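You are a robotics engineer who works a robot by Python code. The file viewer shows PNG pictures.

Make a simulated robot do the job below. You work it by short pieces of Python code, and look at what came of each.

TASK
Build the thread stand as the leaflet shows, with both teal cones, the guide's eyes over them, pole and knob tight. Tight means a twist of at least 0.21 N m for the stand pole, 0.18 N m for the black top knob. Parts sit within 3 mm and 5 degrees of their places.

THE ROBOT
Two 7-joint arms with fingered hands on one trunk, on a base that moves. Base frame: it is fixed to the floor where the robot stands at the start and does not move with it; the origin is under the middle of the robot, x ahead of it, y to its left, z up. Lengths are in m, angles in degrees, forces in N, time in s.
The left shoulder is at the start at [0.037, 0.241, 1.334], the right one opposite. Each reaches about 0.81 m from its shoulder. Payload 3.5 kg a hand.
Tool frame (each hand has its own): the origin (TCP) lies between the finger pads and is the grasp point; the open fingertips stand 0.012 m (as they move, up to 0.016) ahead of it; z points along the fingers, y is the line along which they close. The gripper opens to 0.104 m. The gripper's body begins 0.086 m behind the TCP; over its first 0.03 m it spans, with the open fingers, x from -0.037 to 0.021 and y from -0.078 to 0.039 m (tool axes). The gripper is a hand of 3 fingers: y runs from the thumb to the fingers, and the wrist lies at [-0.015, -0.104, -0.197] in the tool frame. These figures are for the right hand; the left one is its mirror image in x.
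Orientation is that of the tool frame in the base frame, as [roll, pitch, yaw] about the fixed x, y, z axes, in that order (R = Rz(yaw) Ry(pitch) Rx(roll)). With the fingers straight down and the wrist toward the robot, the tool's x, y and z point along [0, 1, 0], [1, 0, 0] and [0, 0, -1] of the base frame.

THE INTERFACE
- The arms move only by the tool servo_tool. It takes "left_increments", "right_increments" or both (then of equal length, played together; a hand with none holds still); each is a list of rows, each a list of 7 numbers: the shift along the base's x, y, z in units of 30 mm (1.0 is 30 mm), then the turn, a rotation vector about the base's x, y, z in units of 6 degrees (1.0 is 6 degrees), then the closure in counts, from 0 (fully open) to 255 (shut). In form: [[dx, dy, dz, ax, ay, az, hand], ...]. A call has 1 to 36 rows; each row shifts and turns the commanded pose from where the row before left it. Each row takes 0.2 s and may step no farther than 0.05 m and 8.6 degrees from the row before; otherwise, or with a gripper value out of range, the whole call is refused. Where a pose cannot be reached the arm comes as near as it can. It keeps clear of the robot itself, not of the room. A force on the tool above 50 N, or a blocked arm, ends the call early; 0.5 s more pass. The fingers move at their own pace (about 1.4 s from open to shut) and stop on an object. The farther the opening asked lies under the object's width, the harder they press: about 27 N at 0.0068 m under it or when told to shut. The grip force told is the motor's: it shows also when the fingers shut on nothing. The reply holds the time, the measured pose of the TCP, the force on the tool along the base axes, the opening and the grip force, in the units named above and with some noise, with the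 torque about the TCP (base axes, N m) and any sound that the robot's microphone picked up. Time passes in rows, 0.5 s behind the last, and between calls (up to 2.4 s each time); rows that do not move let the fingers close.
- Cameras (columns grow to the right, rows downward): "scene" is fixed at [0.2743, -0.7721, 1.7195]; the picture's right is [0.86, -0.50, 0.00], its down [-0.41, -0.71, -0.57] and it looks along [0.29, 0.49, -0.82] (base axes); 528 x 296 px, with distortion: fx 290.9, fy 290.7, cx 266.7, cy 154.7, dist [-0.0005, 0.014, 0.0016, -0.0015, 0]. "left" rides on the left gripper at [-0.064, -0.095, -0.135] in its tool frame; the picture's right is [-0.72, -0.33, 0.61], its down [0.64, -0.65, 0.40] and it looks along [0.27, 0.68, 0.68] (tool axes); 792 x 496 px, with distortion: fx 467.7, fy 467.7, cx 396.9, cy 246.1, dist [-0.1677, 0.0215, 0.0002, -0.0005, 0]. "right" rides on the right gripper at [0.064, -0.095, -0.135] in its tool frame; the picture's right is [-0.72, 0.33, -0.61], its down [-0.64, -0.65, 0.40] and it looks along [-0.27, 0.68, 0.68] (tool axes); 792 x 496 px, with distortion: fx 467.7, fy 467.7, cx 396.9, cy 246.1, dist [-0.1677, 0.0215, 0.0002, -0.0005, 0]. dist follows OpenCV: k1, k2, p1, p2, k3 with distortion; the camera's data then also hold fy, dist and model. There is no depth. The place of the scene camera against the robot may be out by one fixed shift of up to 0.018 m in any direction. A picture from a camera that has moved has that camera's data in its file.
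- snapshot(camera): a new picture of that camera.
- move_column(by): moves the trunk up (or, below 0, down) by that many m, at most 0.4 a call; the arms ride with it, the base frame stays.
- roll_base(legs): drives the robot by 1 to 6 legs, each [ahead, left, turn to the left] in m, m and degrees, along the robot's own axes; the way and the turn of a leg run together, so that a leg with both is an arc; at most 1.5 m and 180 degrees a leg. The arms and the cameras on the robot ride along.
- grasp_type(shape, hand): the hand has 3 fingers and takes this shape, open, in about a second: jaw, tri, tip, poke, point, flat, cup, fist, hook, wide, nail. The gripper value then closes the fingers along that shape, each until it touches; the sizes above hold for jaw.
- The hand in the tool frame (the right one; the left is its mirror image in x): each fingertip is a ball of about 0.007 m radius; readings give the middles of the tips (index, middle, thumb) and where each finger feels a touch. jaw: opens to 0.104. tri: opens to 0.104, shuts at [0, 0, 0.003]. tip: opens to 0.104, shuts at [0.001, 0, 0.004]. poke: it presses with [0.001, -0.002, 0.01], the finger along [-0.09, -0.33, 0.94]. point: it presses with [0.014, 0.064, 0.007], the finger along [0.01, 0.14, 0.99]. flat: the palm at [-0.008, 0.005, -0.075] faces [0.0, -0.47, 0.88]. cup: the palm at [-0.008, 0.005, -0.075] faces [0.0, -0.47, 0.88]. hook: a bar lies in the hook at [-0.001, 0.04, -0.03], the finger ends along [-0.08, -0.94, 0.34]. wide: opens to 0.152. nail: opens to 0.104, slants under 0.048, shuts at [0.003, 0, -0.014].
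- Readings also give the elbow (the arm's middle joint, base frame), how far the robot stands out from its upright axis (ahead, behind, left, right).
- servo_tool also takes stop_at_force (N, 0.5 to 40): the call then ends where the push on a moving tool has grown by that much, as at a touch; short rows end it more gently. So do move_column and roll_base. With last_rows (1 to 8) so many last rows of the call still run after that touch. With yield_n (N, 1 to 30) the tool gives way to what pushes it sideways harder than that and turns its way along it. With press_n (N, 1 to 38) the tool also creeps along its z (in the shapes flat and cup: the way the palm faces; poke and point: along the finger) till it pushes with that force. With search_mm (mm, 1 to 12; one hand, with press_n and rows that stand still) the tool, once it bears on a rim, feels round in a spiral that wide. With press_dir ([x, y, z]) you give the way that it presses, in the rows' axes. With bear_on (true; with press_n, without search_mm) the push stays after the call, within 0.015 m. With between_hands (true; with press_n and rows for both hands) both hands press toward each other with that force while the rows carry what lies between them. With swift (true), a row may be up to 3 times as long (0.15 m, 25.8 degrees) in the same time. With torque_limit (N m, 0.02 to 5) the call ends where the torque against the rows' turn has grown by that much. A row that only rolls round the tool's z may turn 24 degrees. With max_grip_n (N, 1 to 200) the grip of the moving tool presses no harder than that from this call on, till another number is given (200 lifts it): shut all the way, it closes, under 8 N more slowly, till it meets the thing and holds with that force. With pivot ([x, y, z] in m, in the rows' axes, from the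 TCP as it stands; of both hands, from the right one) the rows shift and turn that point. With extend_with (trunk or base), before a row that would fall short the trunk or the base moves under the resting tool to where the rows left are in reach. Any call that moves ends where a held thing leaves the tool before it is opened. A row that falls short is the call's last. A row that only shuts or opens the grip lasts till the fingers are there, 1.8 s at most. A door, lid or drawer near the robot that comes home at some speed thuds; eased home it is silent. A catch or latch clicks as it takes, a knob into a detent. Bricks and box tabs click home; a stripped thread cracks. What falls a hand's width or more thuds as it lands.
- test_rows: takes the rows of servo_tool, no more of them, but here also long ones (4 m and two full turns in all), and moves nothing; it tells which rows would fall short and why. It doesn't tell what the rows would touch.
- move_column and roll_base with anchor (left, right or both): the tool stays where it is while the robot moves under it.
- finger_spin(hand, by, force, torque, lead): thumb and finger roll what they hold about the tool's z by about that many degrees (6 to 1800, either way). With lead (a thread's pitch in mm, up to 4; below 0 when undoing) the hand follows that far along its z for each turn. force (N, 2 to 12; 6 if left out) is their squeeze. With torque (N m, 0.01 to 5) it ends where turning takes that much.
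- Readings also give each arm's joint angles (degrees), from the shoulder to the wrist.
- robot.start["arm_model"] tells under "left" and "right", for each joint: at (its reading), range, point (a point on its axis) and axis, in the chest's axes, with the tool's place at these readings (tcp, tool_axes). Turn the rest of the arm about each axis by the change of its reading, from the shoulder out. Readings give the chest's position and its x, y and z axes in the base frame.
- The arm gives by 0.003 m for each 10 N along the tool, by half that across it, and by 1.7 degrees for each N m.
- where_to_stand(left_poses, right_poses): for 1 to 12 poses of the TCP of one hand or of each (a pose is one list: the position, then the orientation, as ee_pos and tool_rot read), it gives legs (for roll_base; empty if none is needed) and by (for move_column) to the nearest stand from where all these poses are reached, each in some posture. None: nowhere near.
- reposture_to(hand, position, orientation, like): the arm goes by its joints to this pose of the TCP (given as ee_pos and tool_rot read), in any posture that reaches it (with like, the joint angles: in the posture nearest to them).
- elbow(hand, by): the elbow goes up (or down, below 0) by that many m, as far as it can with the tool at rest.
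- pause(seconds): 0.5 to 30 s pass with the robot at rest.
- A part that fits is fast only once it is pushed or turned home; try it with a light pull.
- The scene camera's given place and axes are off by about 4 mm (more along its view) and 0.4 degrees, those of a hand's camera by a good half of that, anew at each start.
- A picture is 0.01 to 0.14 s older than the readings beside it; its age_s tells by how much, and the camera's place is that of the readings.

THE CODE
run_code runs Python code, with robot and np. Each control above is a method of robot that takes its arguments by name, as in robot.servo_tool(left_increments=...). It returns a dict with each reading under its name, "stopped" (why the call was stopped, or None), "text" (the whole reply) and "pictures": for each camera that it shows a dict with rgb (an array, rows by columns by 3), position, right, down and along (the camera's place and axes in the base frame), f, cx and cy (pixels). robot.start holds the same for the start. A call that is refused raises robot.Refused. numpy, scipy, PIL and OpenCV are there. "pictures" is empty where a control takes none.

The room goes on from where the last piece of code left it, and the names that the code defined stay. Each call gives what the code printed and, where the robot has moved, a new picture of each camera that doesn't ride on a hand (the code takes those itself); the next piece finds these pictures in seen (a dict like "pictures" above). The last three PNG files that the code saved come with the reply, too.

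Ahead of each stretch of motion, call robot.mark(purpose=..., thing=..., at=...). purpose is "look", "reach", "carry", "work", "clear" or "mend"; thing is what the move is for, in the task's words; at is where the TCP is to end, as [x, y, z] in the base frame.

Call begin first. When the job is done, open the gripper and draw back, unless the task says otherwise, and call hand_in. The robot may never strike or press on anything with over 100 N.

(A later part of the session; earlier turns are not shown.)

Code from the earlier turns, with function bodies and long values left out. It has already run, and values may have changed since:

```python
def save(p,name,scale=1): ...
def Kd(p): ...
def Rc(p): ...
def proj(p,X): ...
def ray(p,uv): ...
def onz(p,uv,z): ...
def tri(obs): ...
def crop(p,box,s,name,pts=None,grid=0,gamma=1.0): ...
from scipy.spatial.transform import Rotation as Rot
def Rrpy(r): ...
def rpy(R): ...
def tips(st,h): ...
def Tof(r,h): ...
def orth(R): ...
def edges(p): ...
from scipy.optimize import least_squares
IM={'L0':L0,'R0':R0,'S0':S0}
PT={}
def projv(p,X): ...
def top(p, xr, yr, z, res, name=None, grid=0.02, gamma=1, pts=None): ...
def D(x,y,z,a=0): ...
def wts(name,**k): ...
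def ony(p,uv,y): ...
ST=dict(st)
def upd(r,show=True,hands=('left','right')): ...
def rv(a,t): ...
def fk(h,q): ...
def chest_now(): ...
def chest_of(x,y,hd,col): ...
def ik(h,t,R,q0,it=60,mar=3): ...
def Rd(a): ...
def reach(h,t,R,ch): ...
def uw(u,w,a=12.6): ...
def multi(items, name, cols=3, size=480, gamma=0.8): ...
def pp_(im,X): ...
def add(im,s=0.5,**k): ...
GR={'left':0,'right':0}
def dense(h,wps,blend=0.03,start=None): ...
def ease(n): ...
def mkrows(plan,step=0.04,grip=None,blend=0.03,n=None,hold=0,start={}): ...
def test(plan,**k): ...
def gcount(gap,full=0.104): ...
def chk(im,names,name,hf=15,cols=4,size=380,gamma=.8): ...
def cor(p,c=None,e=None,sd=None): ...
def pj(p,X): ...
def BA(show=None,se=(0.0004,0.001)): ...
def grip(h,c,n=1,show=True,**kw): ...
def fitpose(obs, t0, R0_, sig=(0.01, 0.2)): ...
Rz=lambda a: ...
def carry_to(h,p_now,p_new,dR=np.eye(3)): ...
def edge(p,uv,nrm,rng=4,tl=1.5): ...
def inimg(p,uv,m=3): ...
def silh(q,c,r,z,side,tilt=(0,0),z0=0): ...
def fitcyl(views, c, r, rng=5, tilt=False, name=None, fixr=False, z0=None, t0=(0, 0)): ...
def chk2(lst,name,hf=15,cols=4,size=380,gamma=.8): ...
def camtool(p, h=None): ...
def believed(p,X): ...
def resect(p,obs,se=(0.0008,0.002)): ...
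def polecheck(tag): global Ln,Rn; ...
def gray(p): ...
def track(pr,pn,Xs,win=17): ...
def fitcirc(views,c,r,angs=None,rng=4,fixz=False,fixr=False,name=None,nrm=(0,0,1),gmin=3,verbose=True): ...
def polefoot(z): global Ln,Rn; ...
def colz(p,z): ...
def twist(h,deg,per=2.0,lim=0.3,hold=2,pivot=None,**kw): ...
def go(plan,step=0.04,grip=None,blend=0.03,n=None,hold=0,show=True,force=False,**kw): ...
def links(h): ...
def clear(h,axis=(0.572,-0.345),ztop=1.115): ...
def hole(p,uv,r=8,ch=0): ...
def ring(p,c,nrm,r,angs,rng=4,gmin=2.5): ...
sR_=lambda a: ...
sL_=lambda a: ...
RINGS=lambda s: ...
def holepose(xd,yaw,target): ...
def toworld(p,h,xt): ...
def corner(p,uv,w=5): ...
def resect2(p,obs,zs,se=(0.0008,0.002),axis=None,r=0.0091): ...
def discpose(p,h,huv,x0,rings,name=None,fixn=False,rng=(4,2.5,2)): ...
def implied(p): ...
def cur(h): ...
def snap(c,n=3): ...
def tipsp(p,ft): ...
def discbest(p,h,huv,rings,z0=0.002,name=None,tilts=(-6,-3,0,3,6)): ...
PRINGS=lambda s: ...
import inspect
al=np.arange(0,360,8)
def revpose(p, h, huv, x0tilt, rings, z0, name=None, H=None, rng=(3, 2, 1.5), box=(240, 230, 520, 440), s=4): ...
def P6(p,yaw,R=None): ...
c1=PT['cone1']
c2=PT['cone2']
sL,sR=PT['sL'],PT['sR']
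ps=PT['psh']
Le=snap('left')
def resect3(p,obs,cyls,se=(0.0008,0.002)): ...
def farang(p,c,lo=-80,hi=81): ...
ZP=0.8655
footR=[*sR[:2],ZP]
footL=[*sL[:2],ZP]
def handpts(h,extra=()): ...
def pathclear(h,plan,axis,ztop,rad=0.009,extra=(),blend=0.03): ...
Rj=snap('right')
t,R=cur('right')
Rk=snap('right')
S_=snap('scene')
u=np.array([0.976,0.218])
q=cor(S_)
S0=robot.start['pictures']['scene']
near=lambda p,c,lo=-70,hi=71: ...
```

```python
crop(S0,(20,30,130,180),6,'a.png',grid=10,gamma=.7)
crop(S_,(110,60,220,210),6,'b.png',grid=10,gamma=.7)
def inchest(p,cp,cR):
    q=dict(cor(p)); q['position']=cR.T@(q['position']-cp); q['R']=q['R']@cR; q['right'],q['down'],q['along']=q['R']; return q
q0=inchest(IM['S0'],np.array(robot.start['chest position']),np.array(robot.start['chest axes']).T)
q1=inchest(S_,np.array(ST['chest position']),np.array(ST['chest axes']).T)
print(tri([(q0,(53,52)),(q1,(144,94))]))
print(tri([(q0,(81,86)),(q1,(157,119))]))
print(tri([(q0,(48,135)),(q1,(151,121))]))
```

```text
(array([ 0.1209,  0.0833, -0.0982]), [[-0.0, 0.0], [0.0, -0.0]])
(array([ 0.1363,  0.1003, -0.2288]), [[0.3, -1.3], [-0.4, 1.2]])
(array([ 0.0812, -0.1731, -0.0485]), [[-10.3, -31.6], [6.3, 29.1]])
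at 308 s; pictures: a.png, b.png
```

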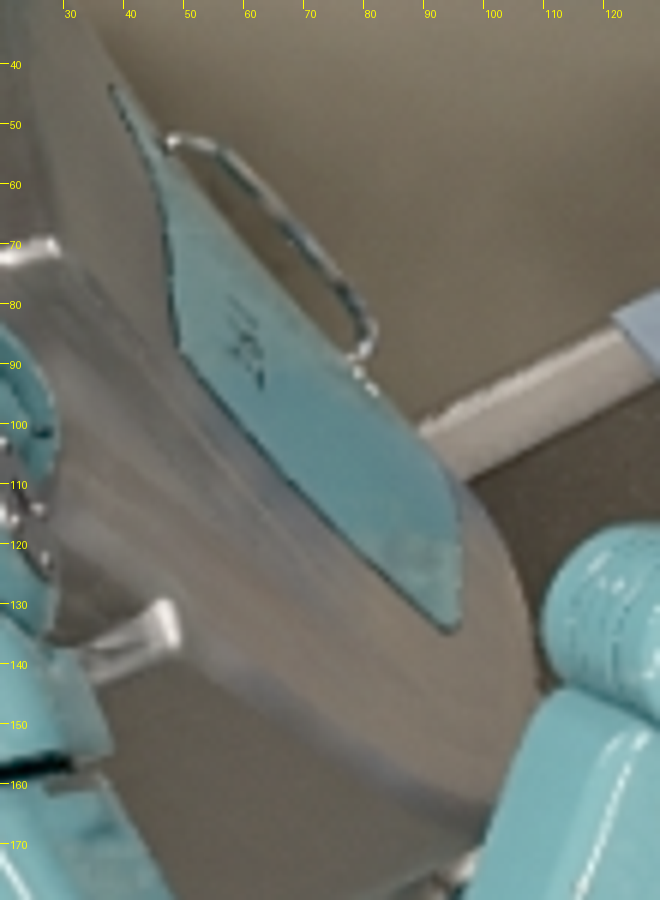

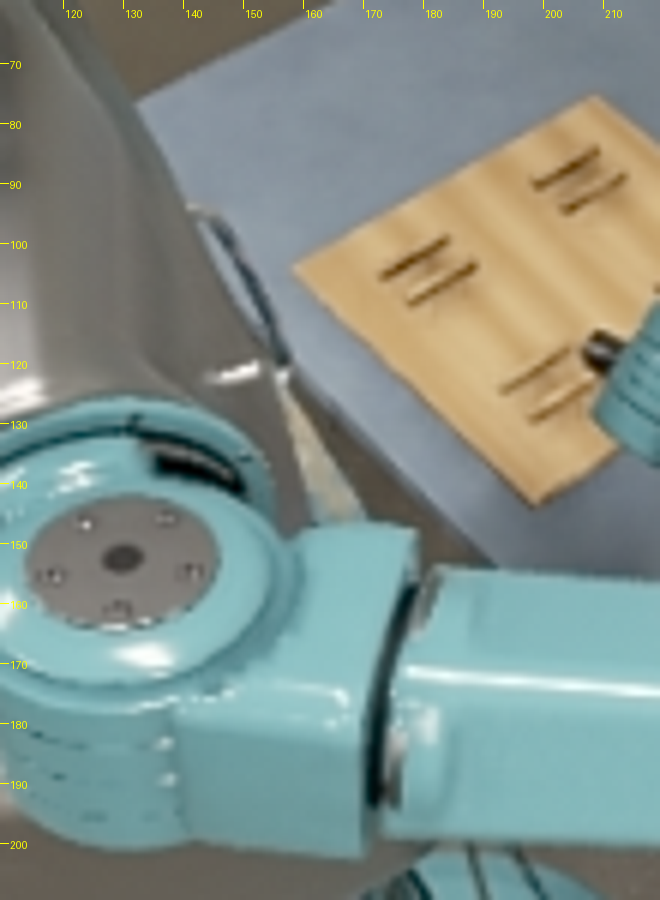

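```python
t,R=cur('right'); tl,Rl=cur('left')
gR=np.array([c2[0],c2[1],0.862])-Rd(15)@np.array([-0.002,0,0]); gL=np.array([0.8825,-0.1229,0.862])-Rd(-12)@np.array([0.002,0,0])
planR=[(np.array([t[0],t[1],1.03]),R),(np.array([0.575,-0.24,1.17]),Rd(8)),(np.array([0.61,-0.42,1.175]),Rd(12)),(np.array([gR[0],gR[1],1.10]),Rd(15)),(np.array([gR[0],gR[1],1.05]),Rd(15))]
planL=[(np.array([gL[0]-0.004,gL[1],1.05]),Rd(-12))]
print(pathclear('right',planR,ps,1.115,blend=0.04))
test({'right':planR,'left':planL},blend=0.04)
print(reach('left',gL,Rd(-12),chest_of(0.151,-0.153,0.9,-0.22))[0],reach('left',gL+[0.01,0,0],Rd(-12),chest_of(0.151,-0.153,0.9,-0.23))[0])
```

```text
(np.float64(0.046), array([ 0.595, -0.342,  1.173]), array([ 0.  , -0.03,  0.  ]))
left hand would fall short: row 16, 17, 18, 19, 20 (row 16: the arm is stretched; short by 0.007 m and 0.0 degrees; the last pose is in reach with the trunk moved by -0.15 m; with extend_with the robot looks for a place from which the rows are in reach)
left fingertips at the last pose, as now bent (base frame): [[0.926, -0.141, 1.046], [0.93, -0.124, 1.046], [0.829, -0.114, 1.047]]
right fingertips at the last pose, as now bent (base frame): [[0.668, -0.611, 1.046], [0.672, -0.627, 1.046], [0.607, -0.633, 1.047]]
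0.00013662970941823383 0.00028031743935283654
at 308 s; pictures: scene
```

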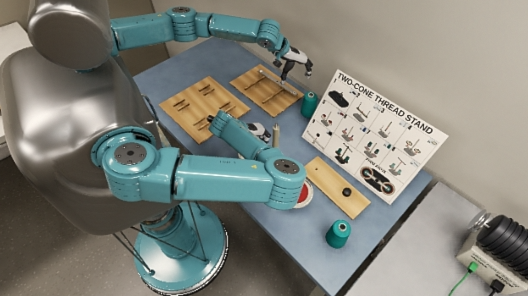

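```python
robot.mark(purpose='reach',thing='teal cone 2',at=[float(v) for v in gR])
r=go({'right':planR},step=0.045,blend=0.04,grip={'right':gcount(0.085,0.152)})
print(clear('right'))
robot.mark(purpose='reach',thing='teal cones (trunk lowered to reach cone 1)',at=[float(gR[0]),float(gR[1]),0.93])
r=upd(robot.move_column(by=-0.12,anchor='left'))
print(r['chest position'],r['chest axes'],r['robot x, y, heading'],r['trunk travel left (down, up)'])
Rl_=snap('right'); Ll_=snap('left')
crop(Rl_,(0,0,792,496),1.6,'a.png',pts=[pp_(Rl_,PT[n]) for n in('cone2','knob','C1','C2','sR')],grid=50,gamma=.8)
crop(Ll_,(0,0,792,496),1.6,'b.png',pts=[pp_(Ll_,PT[n]) for n in('cone1','LL','eye1','ghole','UL')],grid=50,gamma=.8)
```

```text
t 311.6 stopped None
  right [0.6357, -0.6282, 1.0515] [-179.9, -0.3, 104.8] F [0.3, -0.1, -0.7]  T [0.02, -0.03, -0.02] gap 0.0864 0.0 q [86.8, 86.6, -78.3, 96.4, 92.9, -55.9, -4.8] el [0.2612, -0.6909, 1.2361]
(np.float64(0.327), array([ 0.5726, -0.6602,  1.2027]))
t 314.1 stopped None
  left [0.8096, -0.1015, 0.9915] [179.7, 0.2, 80.3] F [1.2, 0.0, -0.1]  T [-0.02, 0.07, -0.01] gap 0.0859 0.1 q [101.0, 14.4, -73.8, 72.8, 57.5, -78.8, 46.0] el [0.538, 0.1374, 1.12]
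  right [0.6389, -0.6232, 0.9319] [-180.0, 0.0, 104.8] F [-0.4, -0.6, -0.7]  T [-0.01, 0.02, -0.01] gap 0.0864 0.1 q [58.9, 94.7, -47.5, 104.4, 95.3, -51.9, -3.6] el [0.2646, -0.696, 1.1317]
[0.2224, -0.1526, 1.12] [[0.9783, 0.0165, -0.2063], [-0.0169, 0.9999, 0.0], [0.2063, 0.0035, 0.9785]] [0.1511, -0.153, 0.7] [-0.213, 0.541]
at 314 s; pictures: scene, a.png, b.png
```

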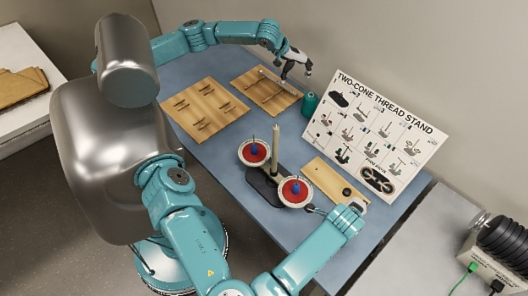

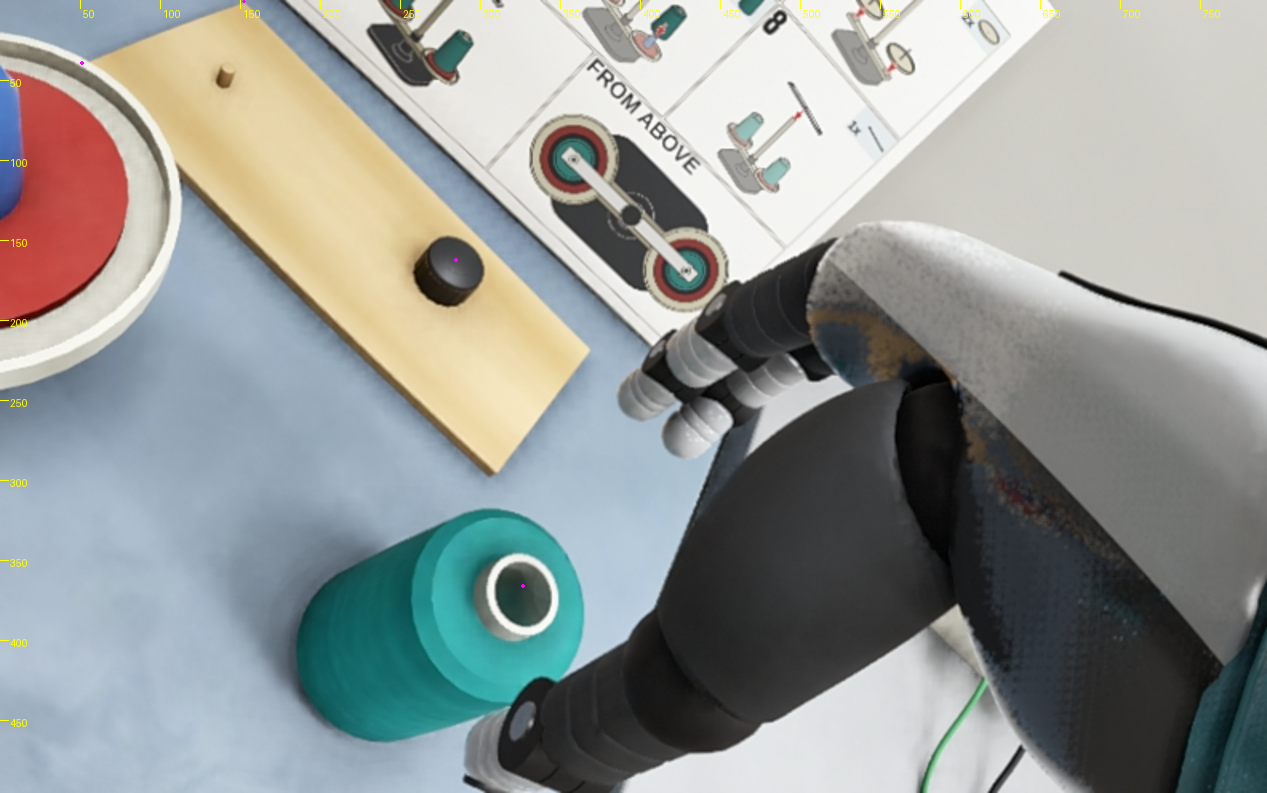

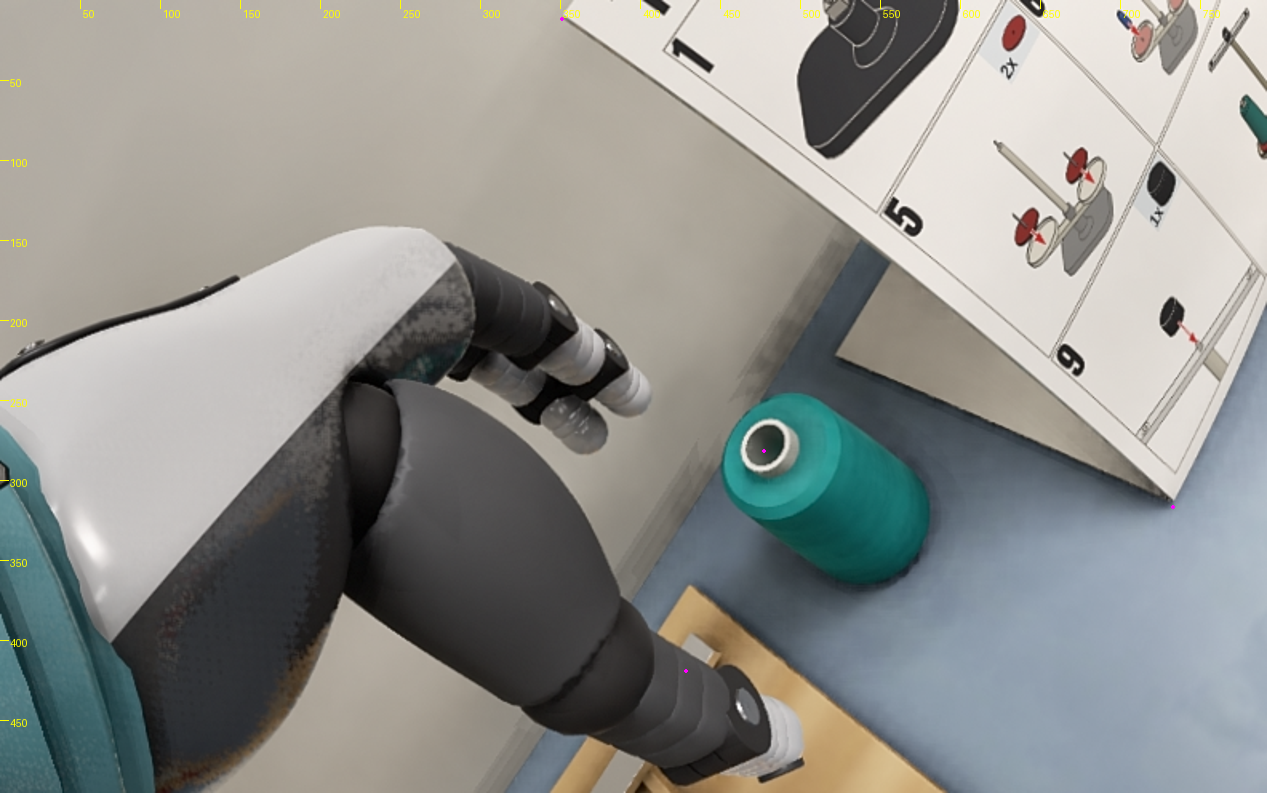

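```python
X2=onz(cor(Rl_),(326,371),0.891)
xt=fitcirc([(Rl_,al)],X2,0.0087,rng=2,fixz=True)
xo=fitcirc([(Rl_,farang(Rl_,X2))],X2,0.0108,rng=2,fixz=True)
def ringfit(p,c,r,z,angs,rng=4):
    x=np.array([r,z])
    for it in range(3):
        q=cor(p); E=[]
        for a in np.radians(angs):
            d=np.array([np.cos(a),np.sin(a),0]); X=np.array([c[0],c[1],x[1]])+x[0]*d; uv=pj(q,X); tn=pj(q,X+1e-4*np.cross([0,0,1],d))-uv; tn/=np.linalg.norm(tn); n_=np.array([-tn[1],tn[0]])
            e,g=edge(p,uv,n_,rng if it==0 else 2,tl=1)
            if g>2: E.append((d,n_,e))
        s=least_squares(lambda y:[(pj(q,np.array([c[0],c[1],y[1]])+y[0]*d)-e)@n_ for d,n_,e in E],x,x_scale=.001,loss='soft_l1',f_scale=.3); x=s.x
    print('ring r,z',x,'n',len(E),'med',np.median(np.abs(s.fun)).round(2)); return x,np.array([e[2] for e in E])
a1,e1=ringfit(Rl_,xt,0.0275,0.88,near(Rl_,xt,-75,76))
a2,e2=ringfit(Rl_,xt,0.034,0.795,near(Rl_,xt,-70,71),rng=8)
crop(Rl_,(170,300,380,480),5,'a.png',pts=np.r_[e1,e2],gamma=.6)
X1=onz(cor(Ll_),(477.3,278.6),0.891); xt1=fitcirc([(Ll_,al)],X1,0.0087,rng=2,fixz=True)
gR=np.array([xt[0],xt[1],0.862])-Rd(15)@np.array([-0.002,0,0]); gL=np.array([xt1[0],xt1[1],0.862])-Rd(-12)@np.array([0.002,0,0]); print(gR,gL)
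planL=[(gL+[-0.005,0,0.075],Rd(-12)),(gL+[0,0,0.04],Rd(-12)),(gL,Rd(-12))]; planR=[(gR+[0,0,0.045],Rd(15)),(gR,Rd(15))]
test({'left':planL,'right':planR},blend=0.02)
```

```text
circle [ 0.6369 -0.6276  0.891 ] r 0.0088 n 45 med 0.06
circle [ 0.6369 -0.6276  0.891 ] r 0.0110 n 33 med 0.07
ring r,z [0.0274 0.8802] n 31 med 0.12
ring r,z [0.0331 0.7893] n 29 med 0.12
circle [ 0.8839 -0.1247  0.891 ] r 0.0088 n 45 med 0.03
[ 0.6364 -0.6257  0.862 ] [ 0.8835 -0.1266  0.862 ]
every row is in reach
left fingertips at the last pose, as now bent (base frame): [[0.931, -0.142, 0.857], [0.935, -0.125, 0.857], [0.834, -0.115, 0.859]]
right fingertips at the last pose, as now bent (base frame): [[0.682, -0.607, 0.857], [0.686, -0.624, 0.857], [0.588, -0.639, 0.859]]
at 314 s; pictures: scene, a.png
```

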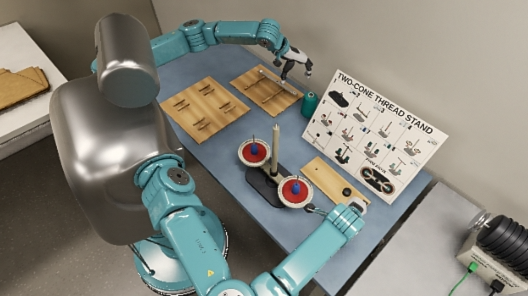

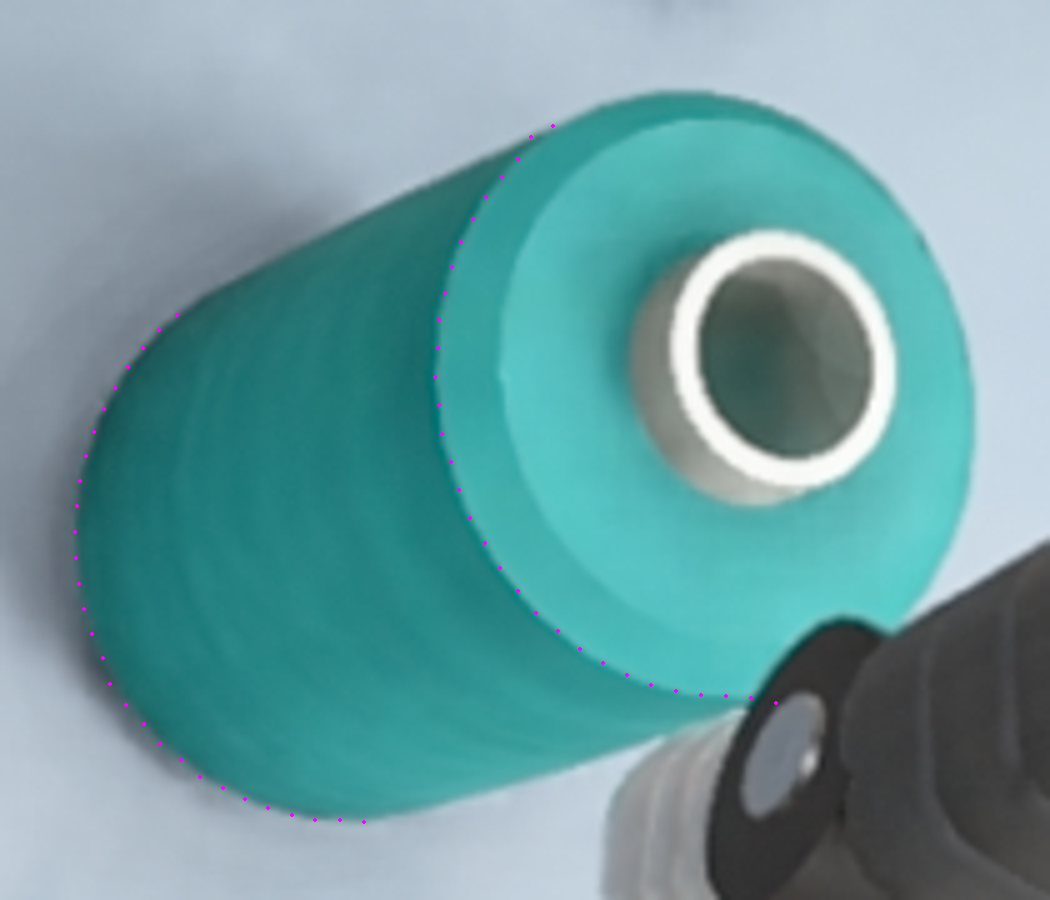

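```python
gR[2]=gL[2]=0.864
planL=[(gL+[-0.005,0,0.075],Rd(-12)),(gL+[0,0,0.04],Rd(-12)),(gL,Rd(-12))]; planR=[(gR+[0,0,0.045],Rd(15)),(gR,Rd(15))]
robot.mark(purpose='reach',thing='both teal cones',at=[float(v) for v in gL])
r=go({'left':planL,'right':planR},step=0.025,blend=0.02)
Rm=snap('right'); Lm=snap('left')
CR=lambda s:[(0.0088,0,np.arange(0,360,10)),(0.0274,0.0108,s(np.arange(-40,20,4))),(0.0331,0.1017,s(np.arange(-75,10,4)))]
crop(Rm,(180,180,600,496),2.4,'a.png',grid=20,gamma=.8); crop(Lm,(200,180,620,496),2.4,'b.png',grid=20,gamma=.8)
for p,h,X in((Rm,'right',xt),(Lm,'left',xt1)):
    t,R=p['tcp'][h]; x=fitcirc([(p,al)],X[:3],0.0088,rng=6,fixz=True,fixr=True); print(h,R.T@(x[:3]-t))
```

```text
t 316.2 stopped None
  left [0.882, -0.1254, 0.8617] [-179.9, -0.1, 78.1] F [0.2, -0.4, -0.1]  T [0.01, 0.0, 0.0] gap 0.0859 0.0 q [93.6, -4.7, -79.4, 30.3, 60.3, -54.5, 26.8] el [0.5379, 0.0396, 1.0751]
  right [0.6367, -0.6255, 0.8637] [-179.9, -0.2, 105.3] F [0.3, 0.1, 1.7]  T [0.01, 0.03, -0.01] gap 0.0864 0.1 q [53.3, 93.7, -53.7, 103.7, 93.1, -40.5, -5.1] el [0.2649, -0.6966, 1.1225]
circle [ 0.6378 -0.6268  0.891 ] r 0.0088 n 27 med 0.13
right [-0.0021  0.0001 -0.0272]
circle [ 0.8829 -0.125   0.891 ] r 0.0088 n 23 med 0.07
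left [ 0.0018 -0.0007 -0.0294]
at 316 s; pictures: scene, a.png, b.png
```

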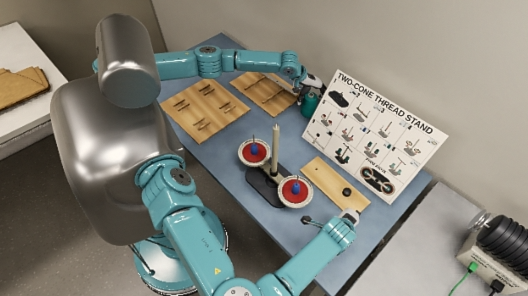

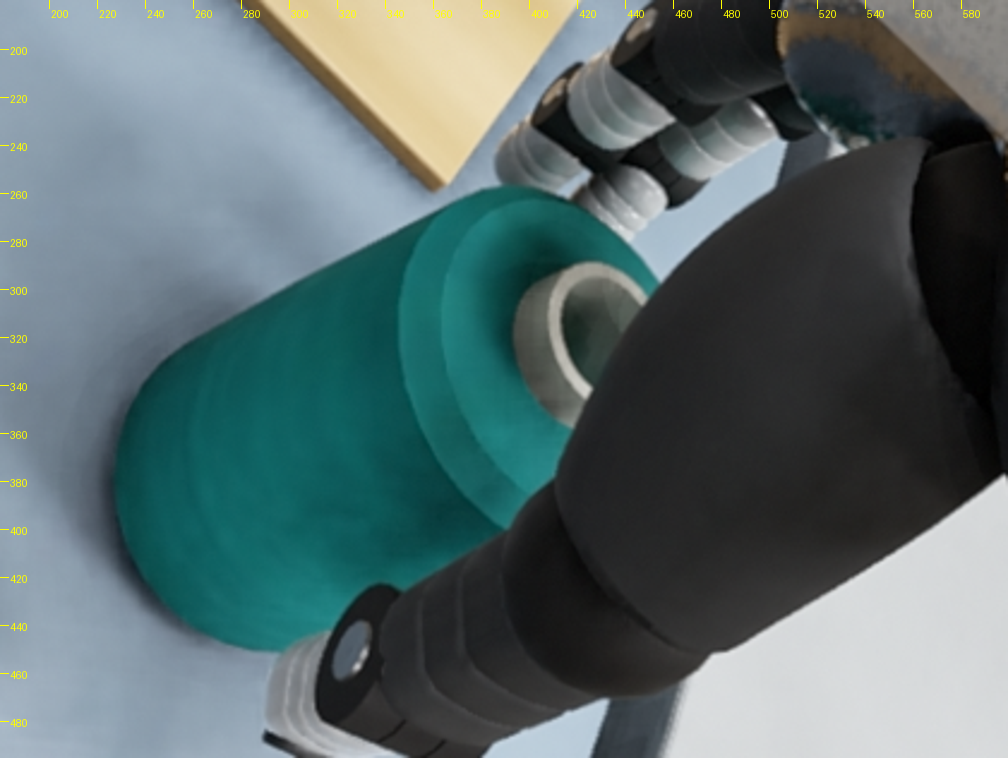

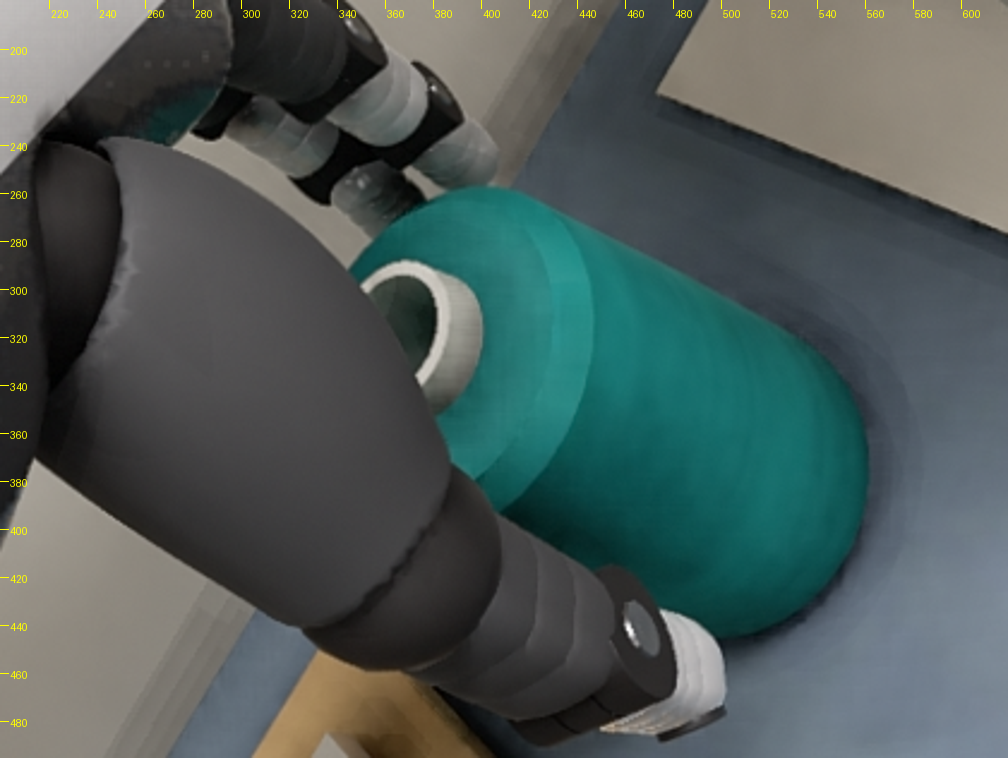

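```python
GR['left']=GR['right']=255
rows=[[0,0,0,0,0,0,255.]]*3
r=upd(robot.servo_tool(left_increments=rows,right_increments=rows,max_grip_n=18))
Rm=snap('right'); Lm=snap('left')
crop(Rm,(180,180,600,496),2.4,'a.png',grid=20,gamma=.8); crop(Lm,(200,180,620,496),2.4,'b.png',grid=20,gamma=.8)
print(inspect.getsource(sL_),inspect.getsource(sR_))
```

```text
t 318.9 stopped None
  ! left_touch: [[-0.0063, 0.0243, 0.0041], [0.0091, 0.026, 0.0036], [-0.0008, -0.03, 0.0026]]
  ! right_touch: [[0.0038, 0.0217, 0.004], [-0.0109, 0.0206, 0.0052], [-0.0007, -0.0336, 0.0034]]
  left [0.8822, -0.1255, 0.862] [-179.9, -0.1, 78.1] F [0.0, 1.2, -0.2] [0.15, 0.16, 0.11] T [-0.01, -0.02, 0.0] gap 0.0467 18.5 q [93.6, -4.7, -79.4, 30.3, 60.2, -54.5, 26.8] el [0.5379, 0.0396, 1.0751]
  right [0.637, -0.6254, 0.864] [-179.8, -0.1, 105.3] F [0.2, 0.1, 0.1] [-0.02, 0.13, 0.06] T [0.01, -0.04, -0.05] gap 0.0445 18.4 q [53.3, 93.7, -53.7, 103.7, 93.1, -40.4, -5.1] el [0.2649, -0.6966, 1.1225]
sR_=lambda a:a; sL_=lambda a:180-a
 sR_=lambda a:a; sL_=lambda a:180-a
at 319 s; pictures: scene, a.png, b.png
```

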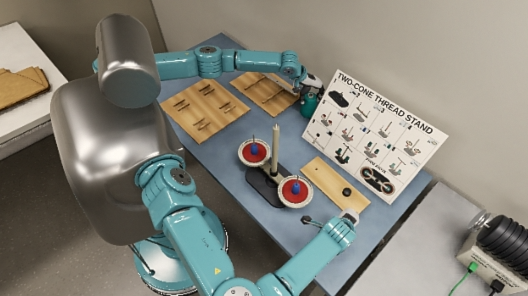

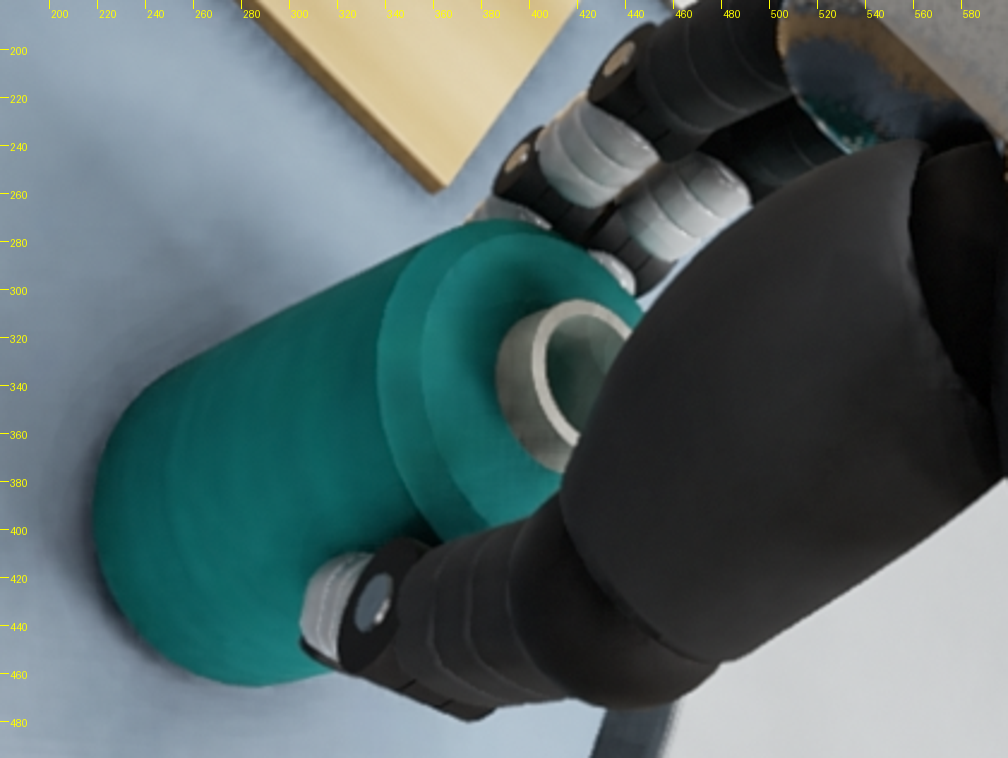

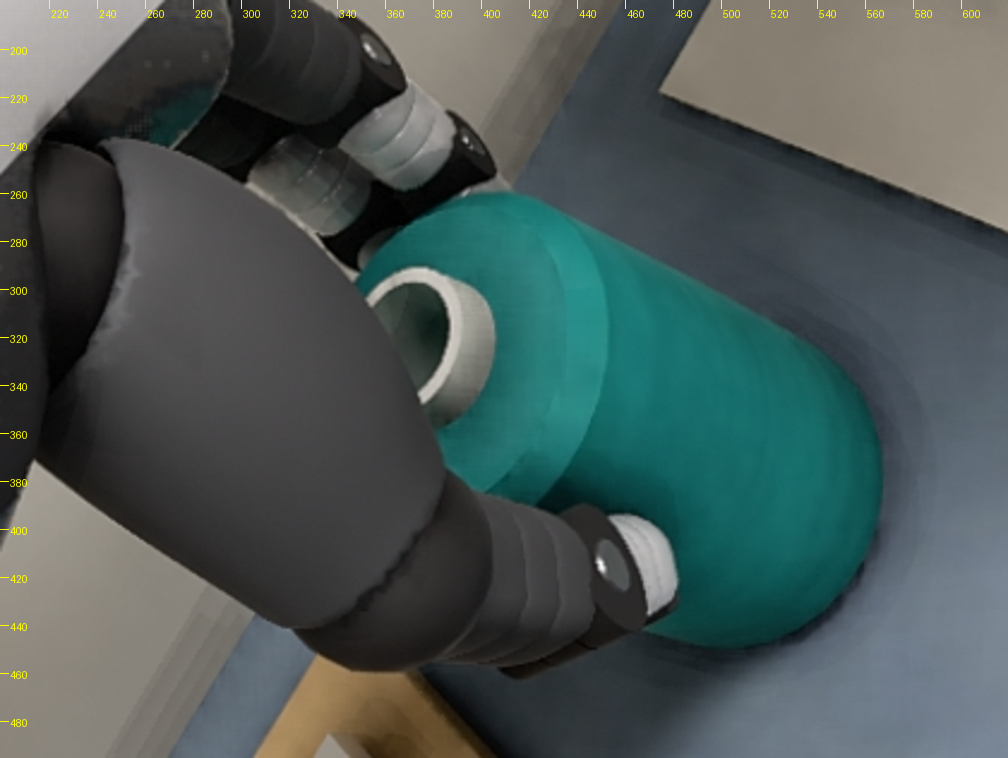

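```python
CR=lambda s:[(0.0088,0,s(np.arange(-70,110,10))),(0.0274,0.0108,s(np.arange(-60,20,4))),(0.0331,0.1017,s(np.arange(-85,10,4)))]
def conepose(p,h,huv,name=None,z0=None,t0=(0,0)):
    x,b=revpose(p,h,np.array(huv,float),t0,CR(sR_ if h=='right' else sL_),z0,name,H=0.002,rng=(5,3,2,1.5),box=(190,240,600,496),s=3)
    return x,x[:3]+Rot.from_rotvec([x[3],x[4],0]).as_matrix()@[0,0,0.110]
xcR,bR=conepose(Rm,'right',(427,336),'a.png',-0.0272); xcL,bL=conepose(Lm,'left',(367,320),'b.png',-0.0292); print(bR,bL)
tR,RR=cur('right'); tL,RL=cur('left'); RtR=Rd(20); RtL=Rd(-15)
hR=sR+[0,0,0.014]-RtR@bR; hL=sL+[0,0,0.014]-RtL@bL
planR=[(tR+[0,0,0.08],RR),(np.array([0.625,-0.58,1.09]),RtR),(hR+[0,0,0.025],RtR),(hR,RtR)]
planL=[(tL+[-0.004,0,0.06],RL),(np.array([0.76,-0.13,1.07]),RtL),(np.array([0.61,-0.20,1.09]),RtL),(hL+[0,0,0.025],RtL),(hL,RtL)]
print(hR,hL,pathclear('left',planL,ps,1.115,extra=[((0,0,0.04),0.035)]),pathclear('right',planR,ps,1.115,extra=[((0,0,0.04),0.035)]))
test({'left':planL+[(hL-[0,0,0.12],RtL)],'right':planR+[(hR-[0,0,0.12],RtR)]},blend=0.02)
```

```text
top(tool) [-0.0019 -0.0074 -0.0276] tilt [ 0.08 -0.12] bottom [-0.0022 -0.0075  0.0741] n 62 med 0.08
top(tool) [ 0.0009 -0.0027 -0.0289] tilt [1.28 0.32] bottom [ 0.0015 -0.0049  0.0728] n 62 med 0.27
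[-0.0022 -0.0075  0.0824] [ 0.0015 -0.0051  0.0811]
[ 0.5975 -0.4417  1.0627] [ 0.5568 -0.243   1.0614] (np.float64(0.057), array([ 0.557, -0.243,  1.065]), array([0.  , 0.  , 0.04])) (np.float64(0.058), array([ 0.598, -0.442,  1.065]), array([0.  , 0.  , 0.04]))
every row is in reach
left fingertips at the last pose, as now bent (base frame): [[0.583, -0.255, 0.939], [0.589, -0.239, 0.939], [0.523, -0.233, 0.94]]
right fingertips at the last pose, as now bent (base frame): [[0.619, -0.429, 0.938], [0.625, -0.446, 0.938], [0.561, -0.456, 0.939]]
at 319 s; pictures: scene, a.png, b.png
```

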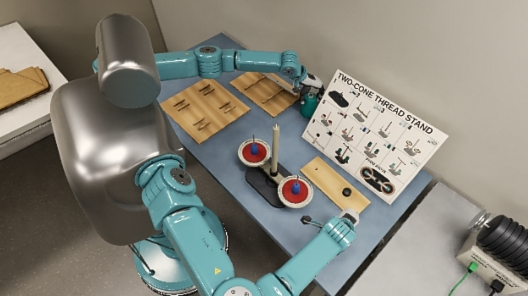

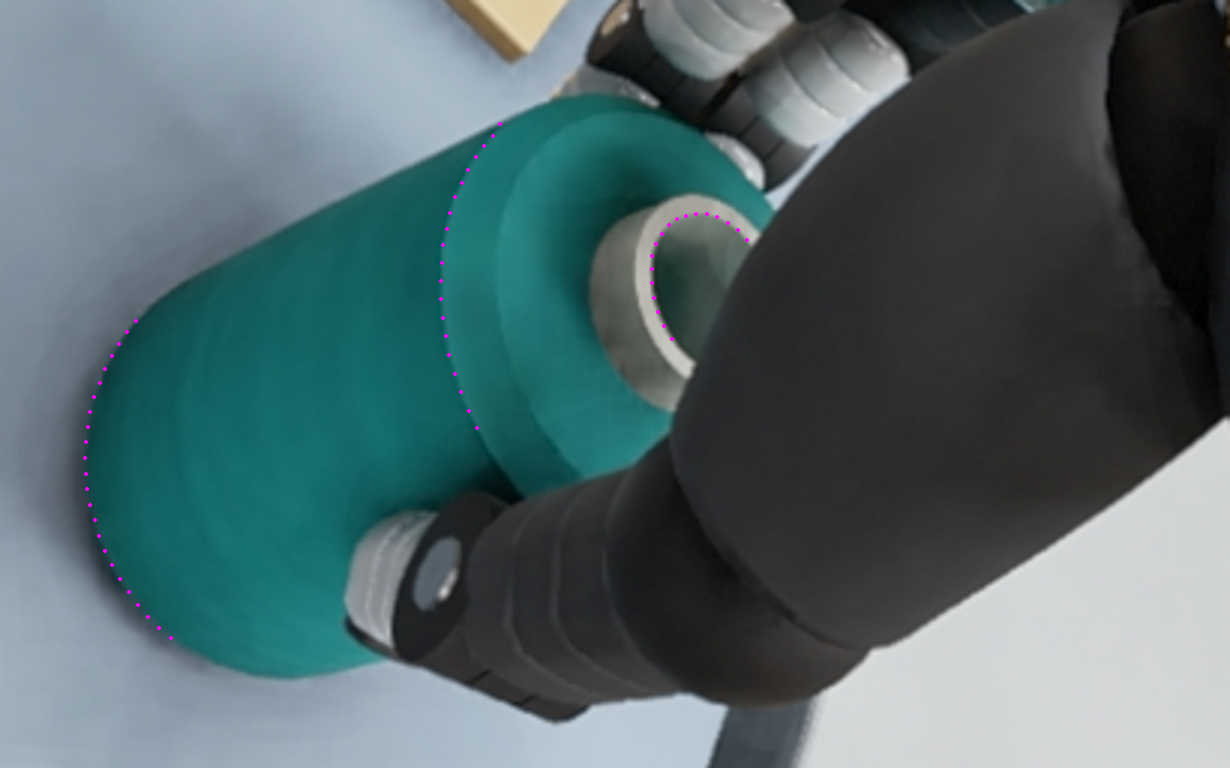

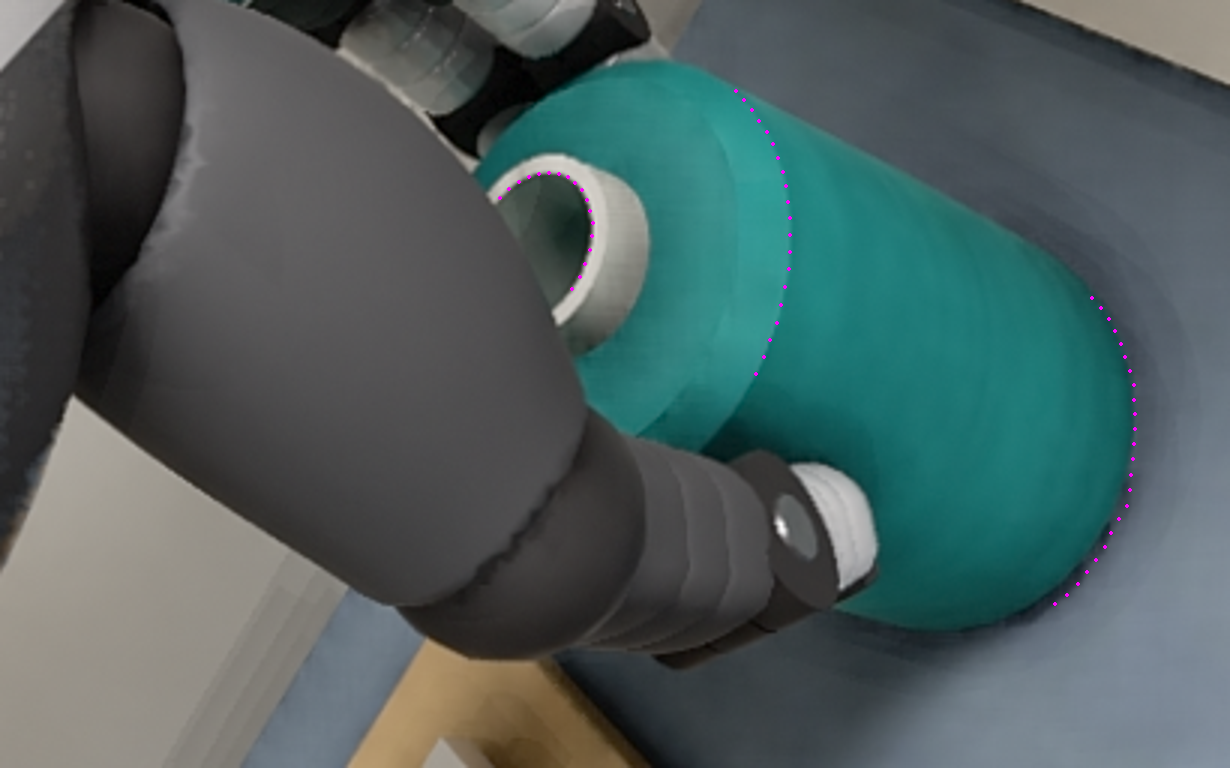

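```python
robot.mark(purpose='carry',thing='both teal cones to the spindles',at=[float(v) for v in hL])
r=go({'left':planL,'right':planR},step=0.035,blend=0.02)
print(clear('right'),clear('left'))
Rn3=snap('right'); Ln3=snap('left')
crop(Rn3,(0,0,792,496),1.6,'a.png',pts=[pp_(Rn3,PT[n]) for n in('C1','C2','sR','LL','psh','ptip')]+[pp_(Rn3,footR)],grid=50,gamma=.8)
crop(Ln3,(0,0,792,496),1.6,'b.png',pts=[pp_(Ln3,PT[n]) for n in('A','B','C1','C2','LL','sL','knob','psh','ptip')]+[pp_(Ln3,footL)],grid=50,gamma=.8)
```

```text
t 322.9 stopped None
  ! left_touch: [[-0.0067, 0.0252, 0.0042], [0.0098, 0.0256, 0.0034], [-0.0005, -0.0292, 0.0024]]
  ! right_touch: [[0.0046, 0.0224, 0.0038], [-0.0105, 0.0202, 0.0049], [-0.0009, -0.0327, 0.0029]]
  left [0.5581, -0.2429, 1.0618] [-179.8, 0.1, 75.1] F [0.2, 0.0, -0.2]  T [0.01, 0.02, 0.02] gap 0.0466 17.9 q [121.5, 1.3, -78.5, 107.4, 75.5, -95.7, 89.7] el [0.522, 0.0682, 1.2241]
  right [0.596, -0.4441, 1.0628] [179.7, 0.0, 109.7] F [-0.4, 0.4, -2.4]  T [0.0, 0.02, 0.0] gap 0.0444 18.1 q [78.1, 71.1, -29.7, 127.4, 86.0, -93.5, 31.7] el [0.3614, -0.6735, 1.0964]
(np.float64(0.174), array([ 0.5338, -0.4818,  1.2159])) (np.float64(0.187), array([ 0.4923, -0.2083,  1.2156]))
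at 323 s; pictures: scene, a.png, b.png
```

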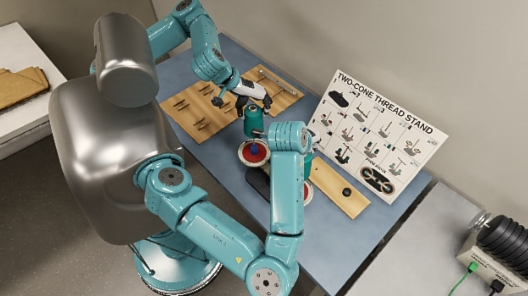

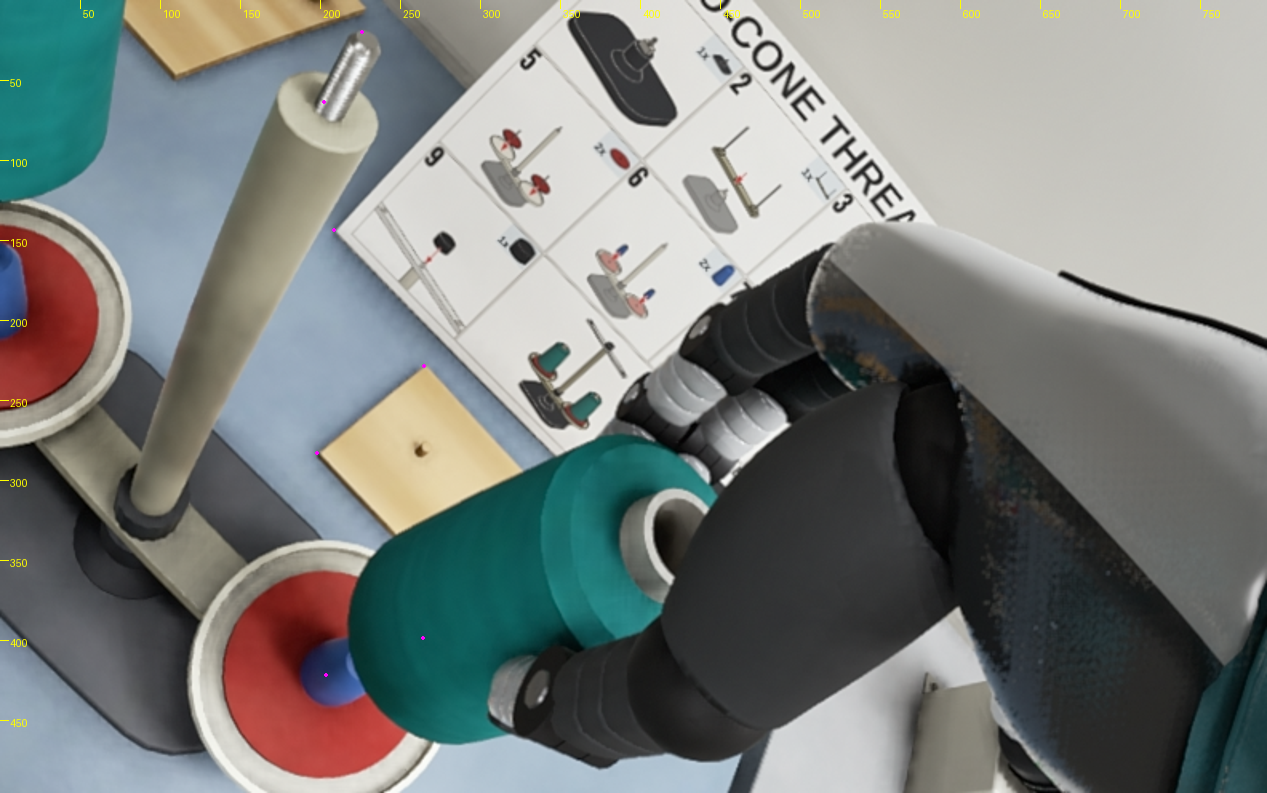

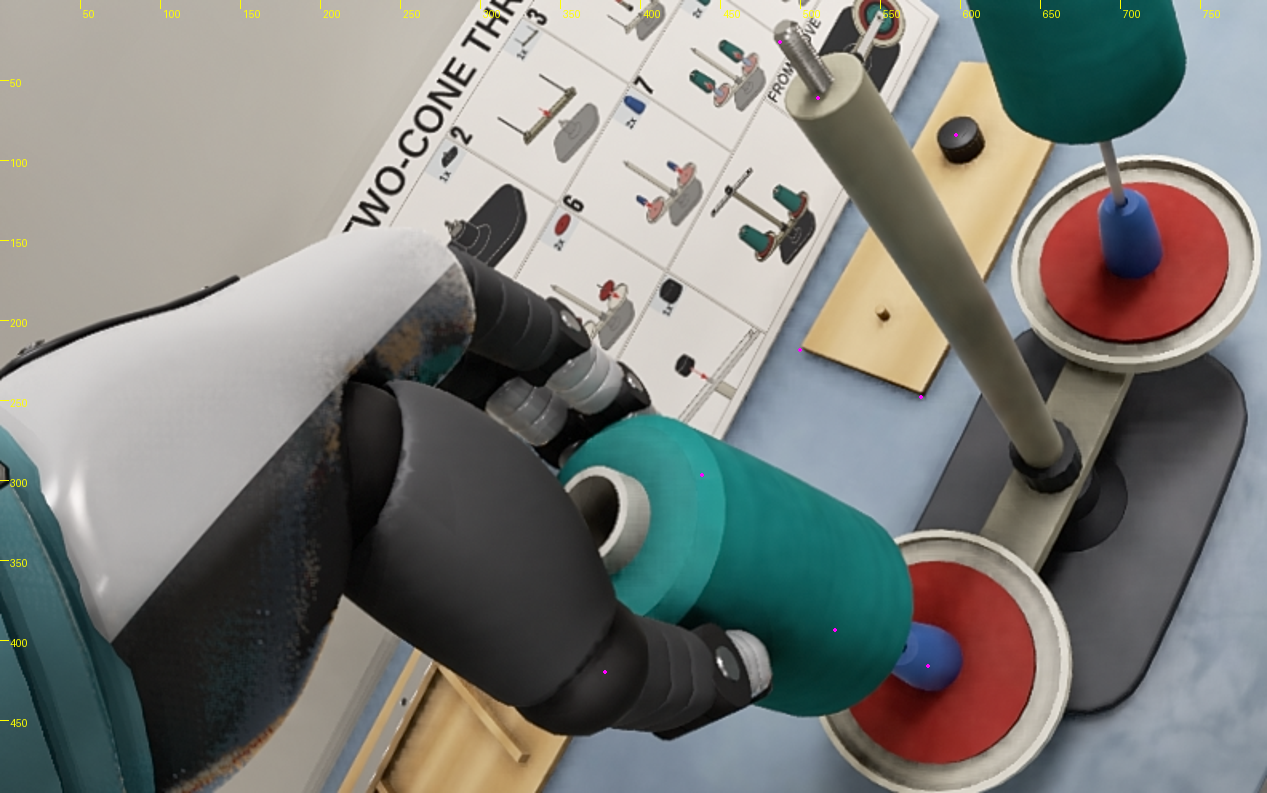

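```python
its=[(Rn3,pp_(Rn3,PT[x]),12,[pp_(Rn3,PT[x])]) for x in('C1','C2','LL','A')]+[(Ln3,pp_(Ln3,PT[x]),12,[pp_(Ln3,PT[x])]) for x in('C1','C2')]+[(Ln3,pp_(Ln3,PT['knob']),20,[pp_(Ln3,PT['knob'])]),(Ln3,pp_(Ln3,[*sR[:2],ZP+0.0425]),20,[pp_(Ln3,[*sR[:2],ZP+0.0425])])]
print([np.round(i[1],1) for i in its]); multi(its,'a.png',cols=4,size=380)
multi([(Rn3,(212,55),45,[pp_(Rn3,PT[x]) for x in('psh','ptip')]),(Ln3,(508,45),45,[pp_(Ln3,PT[x]) for x in('psh','ptip')])],'b.png',cols=2,size=720)
xcR,bR=conepose(Rn3,'right',(427,336),None,-0.0276); xcL,bL=conepose(Ln3,'left',(367,320),None,-0.0289); print(bR,bL)
```

```text
[array([264.6, 228.1]), array([197.7, 282.8]), array([208. , 143.4]), array([108. ,  45.3]), array([499.5, 218.2]), array([574.8, 247.4]), array([597.3,  83.8]), array([700.1, 130.2])]
top(tool) [-0.0023 -0.0072 -0.0274] tilt [0.2 0.5] bottom [-0.0014 -0.0076  0.0743] n 62 med 0.09
top(tool) [ 0.0011 -0.0022 -0.0283] tilt [ 0.24 -1.06] bottom [-0.0008 -0.0027  0.0734] n 62 med 0.09
[-0.0014 -0.0076  0.0826] [-0.0009 -0.0027  0.0817]
at 323 s; pictures: a.png, b.png
```

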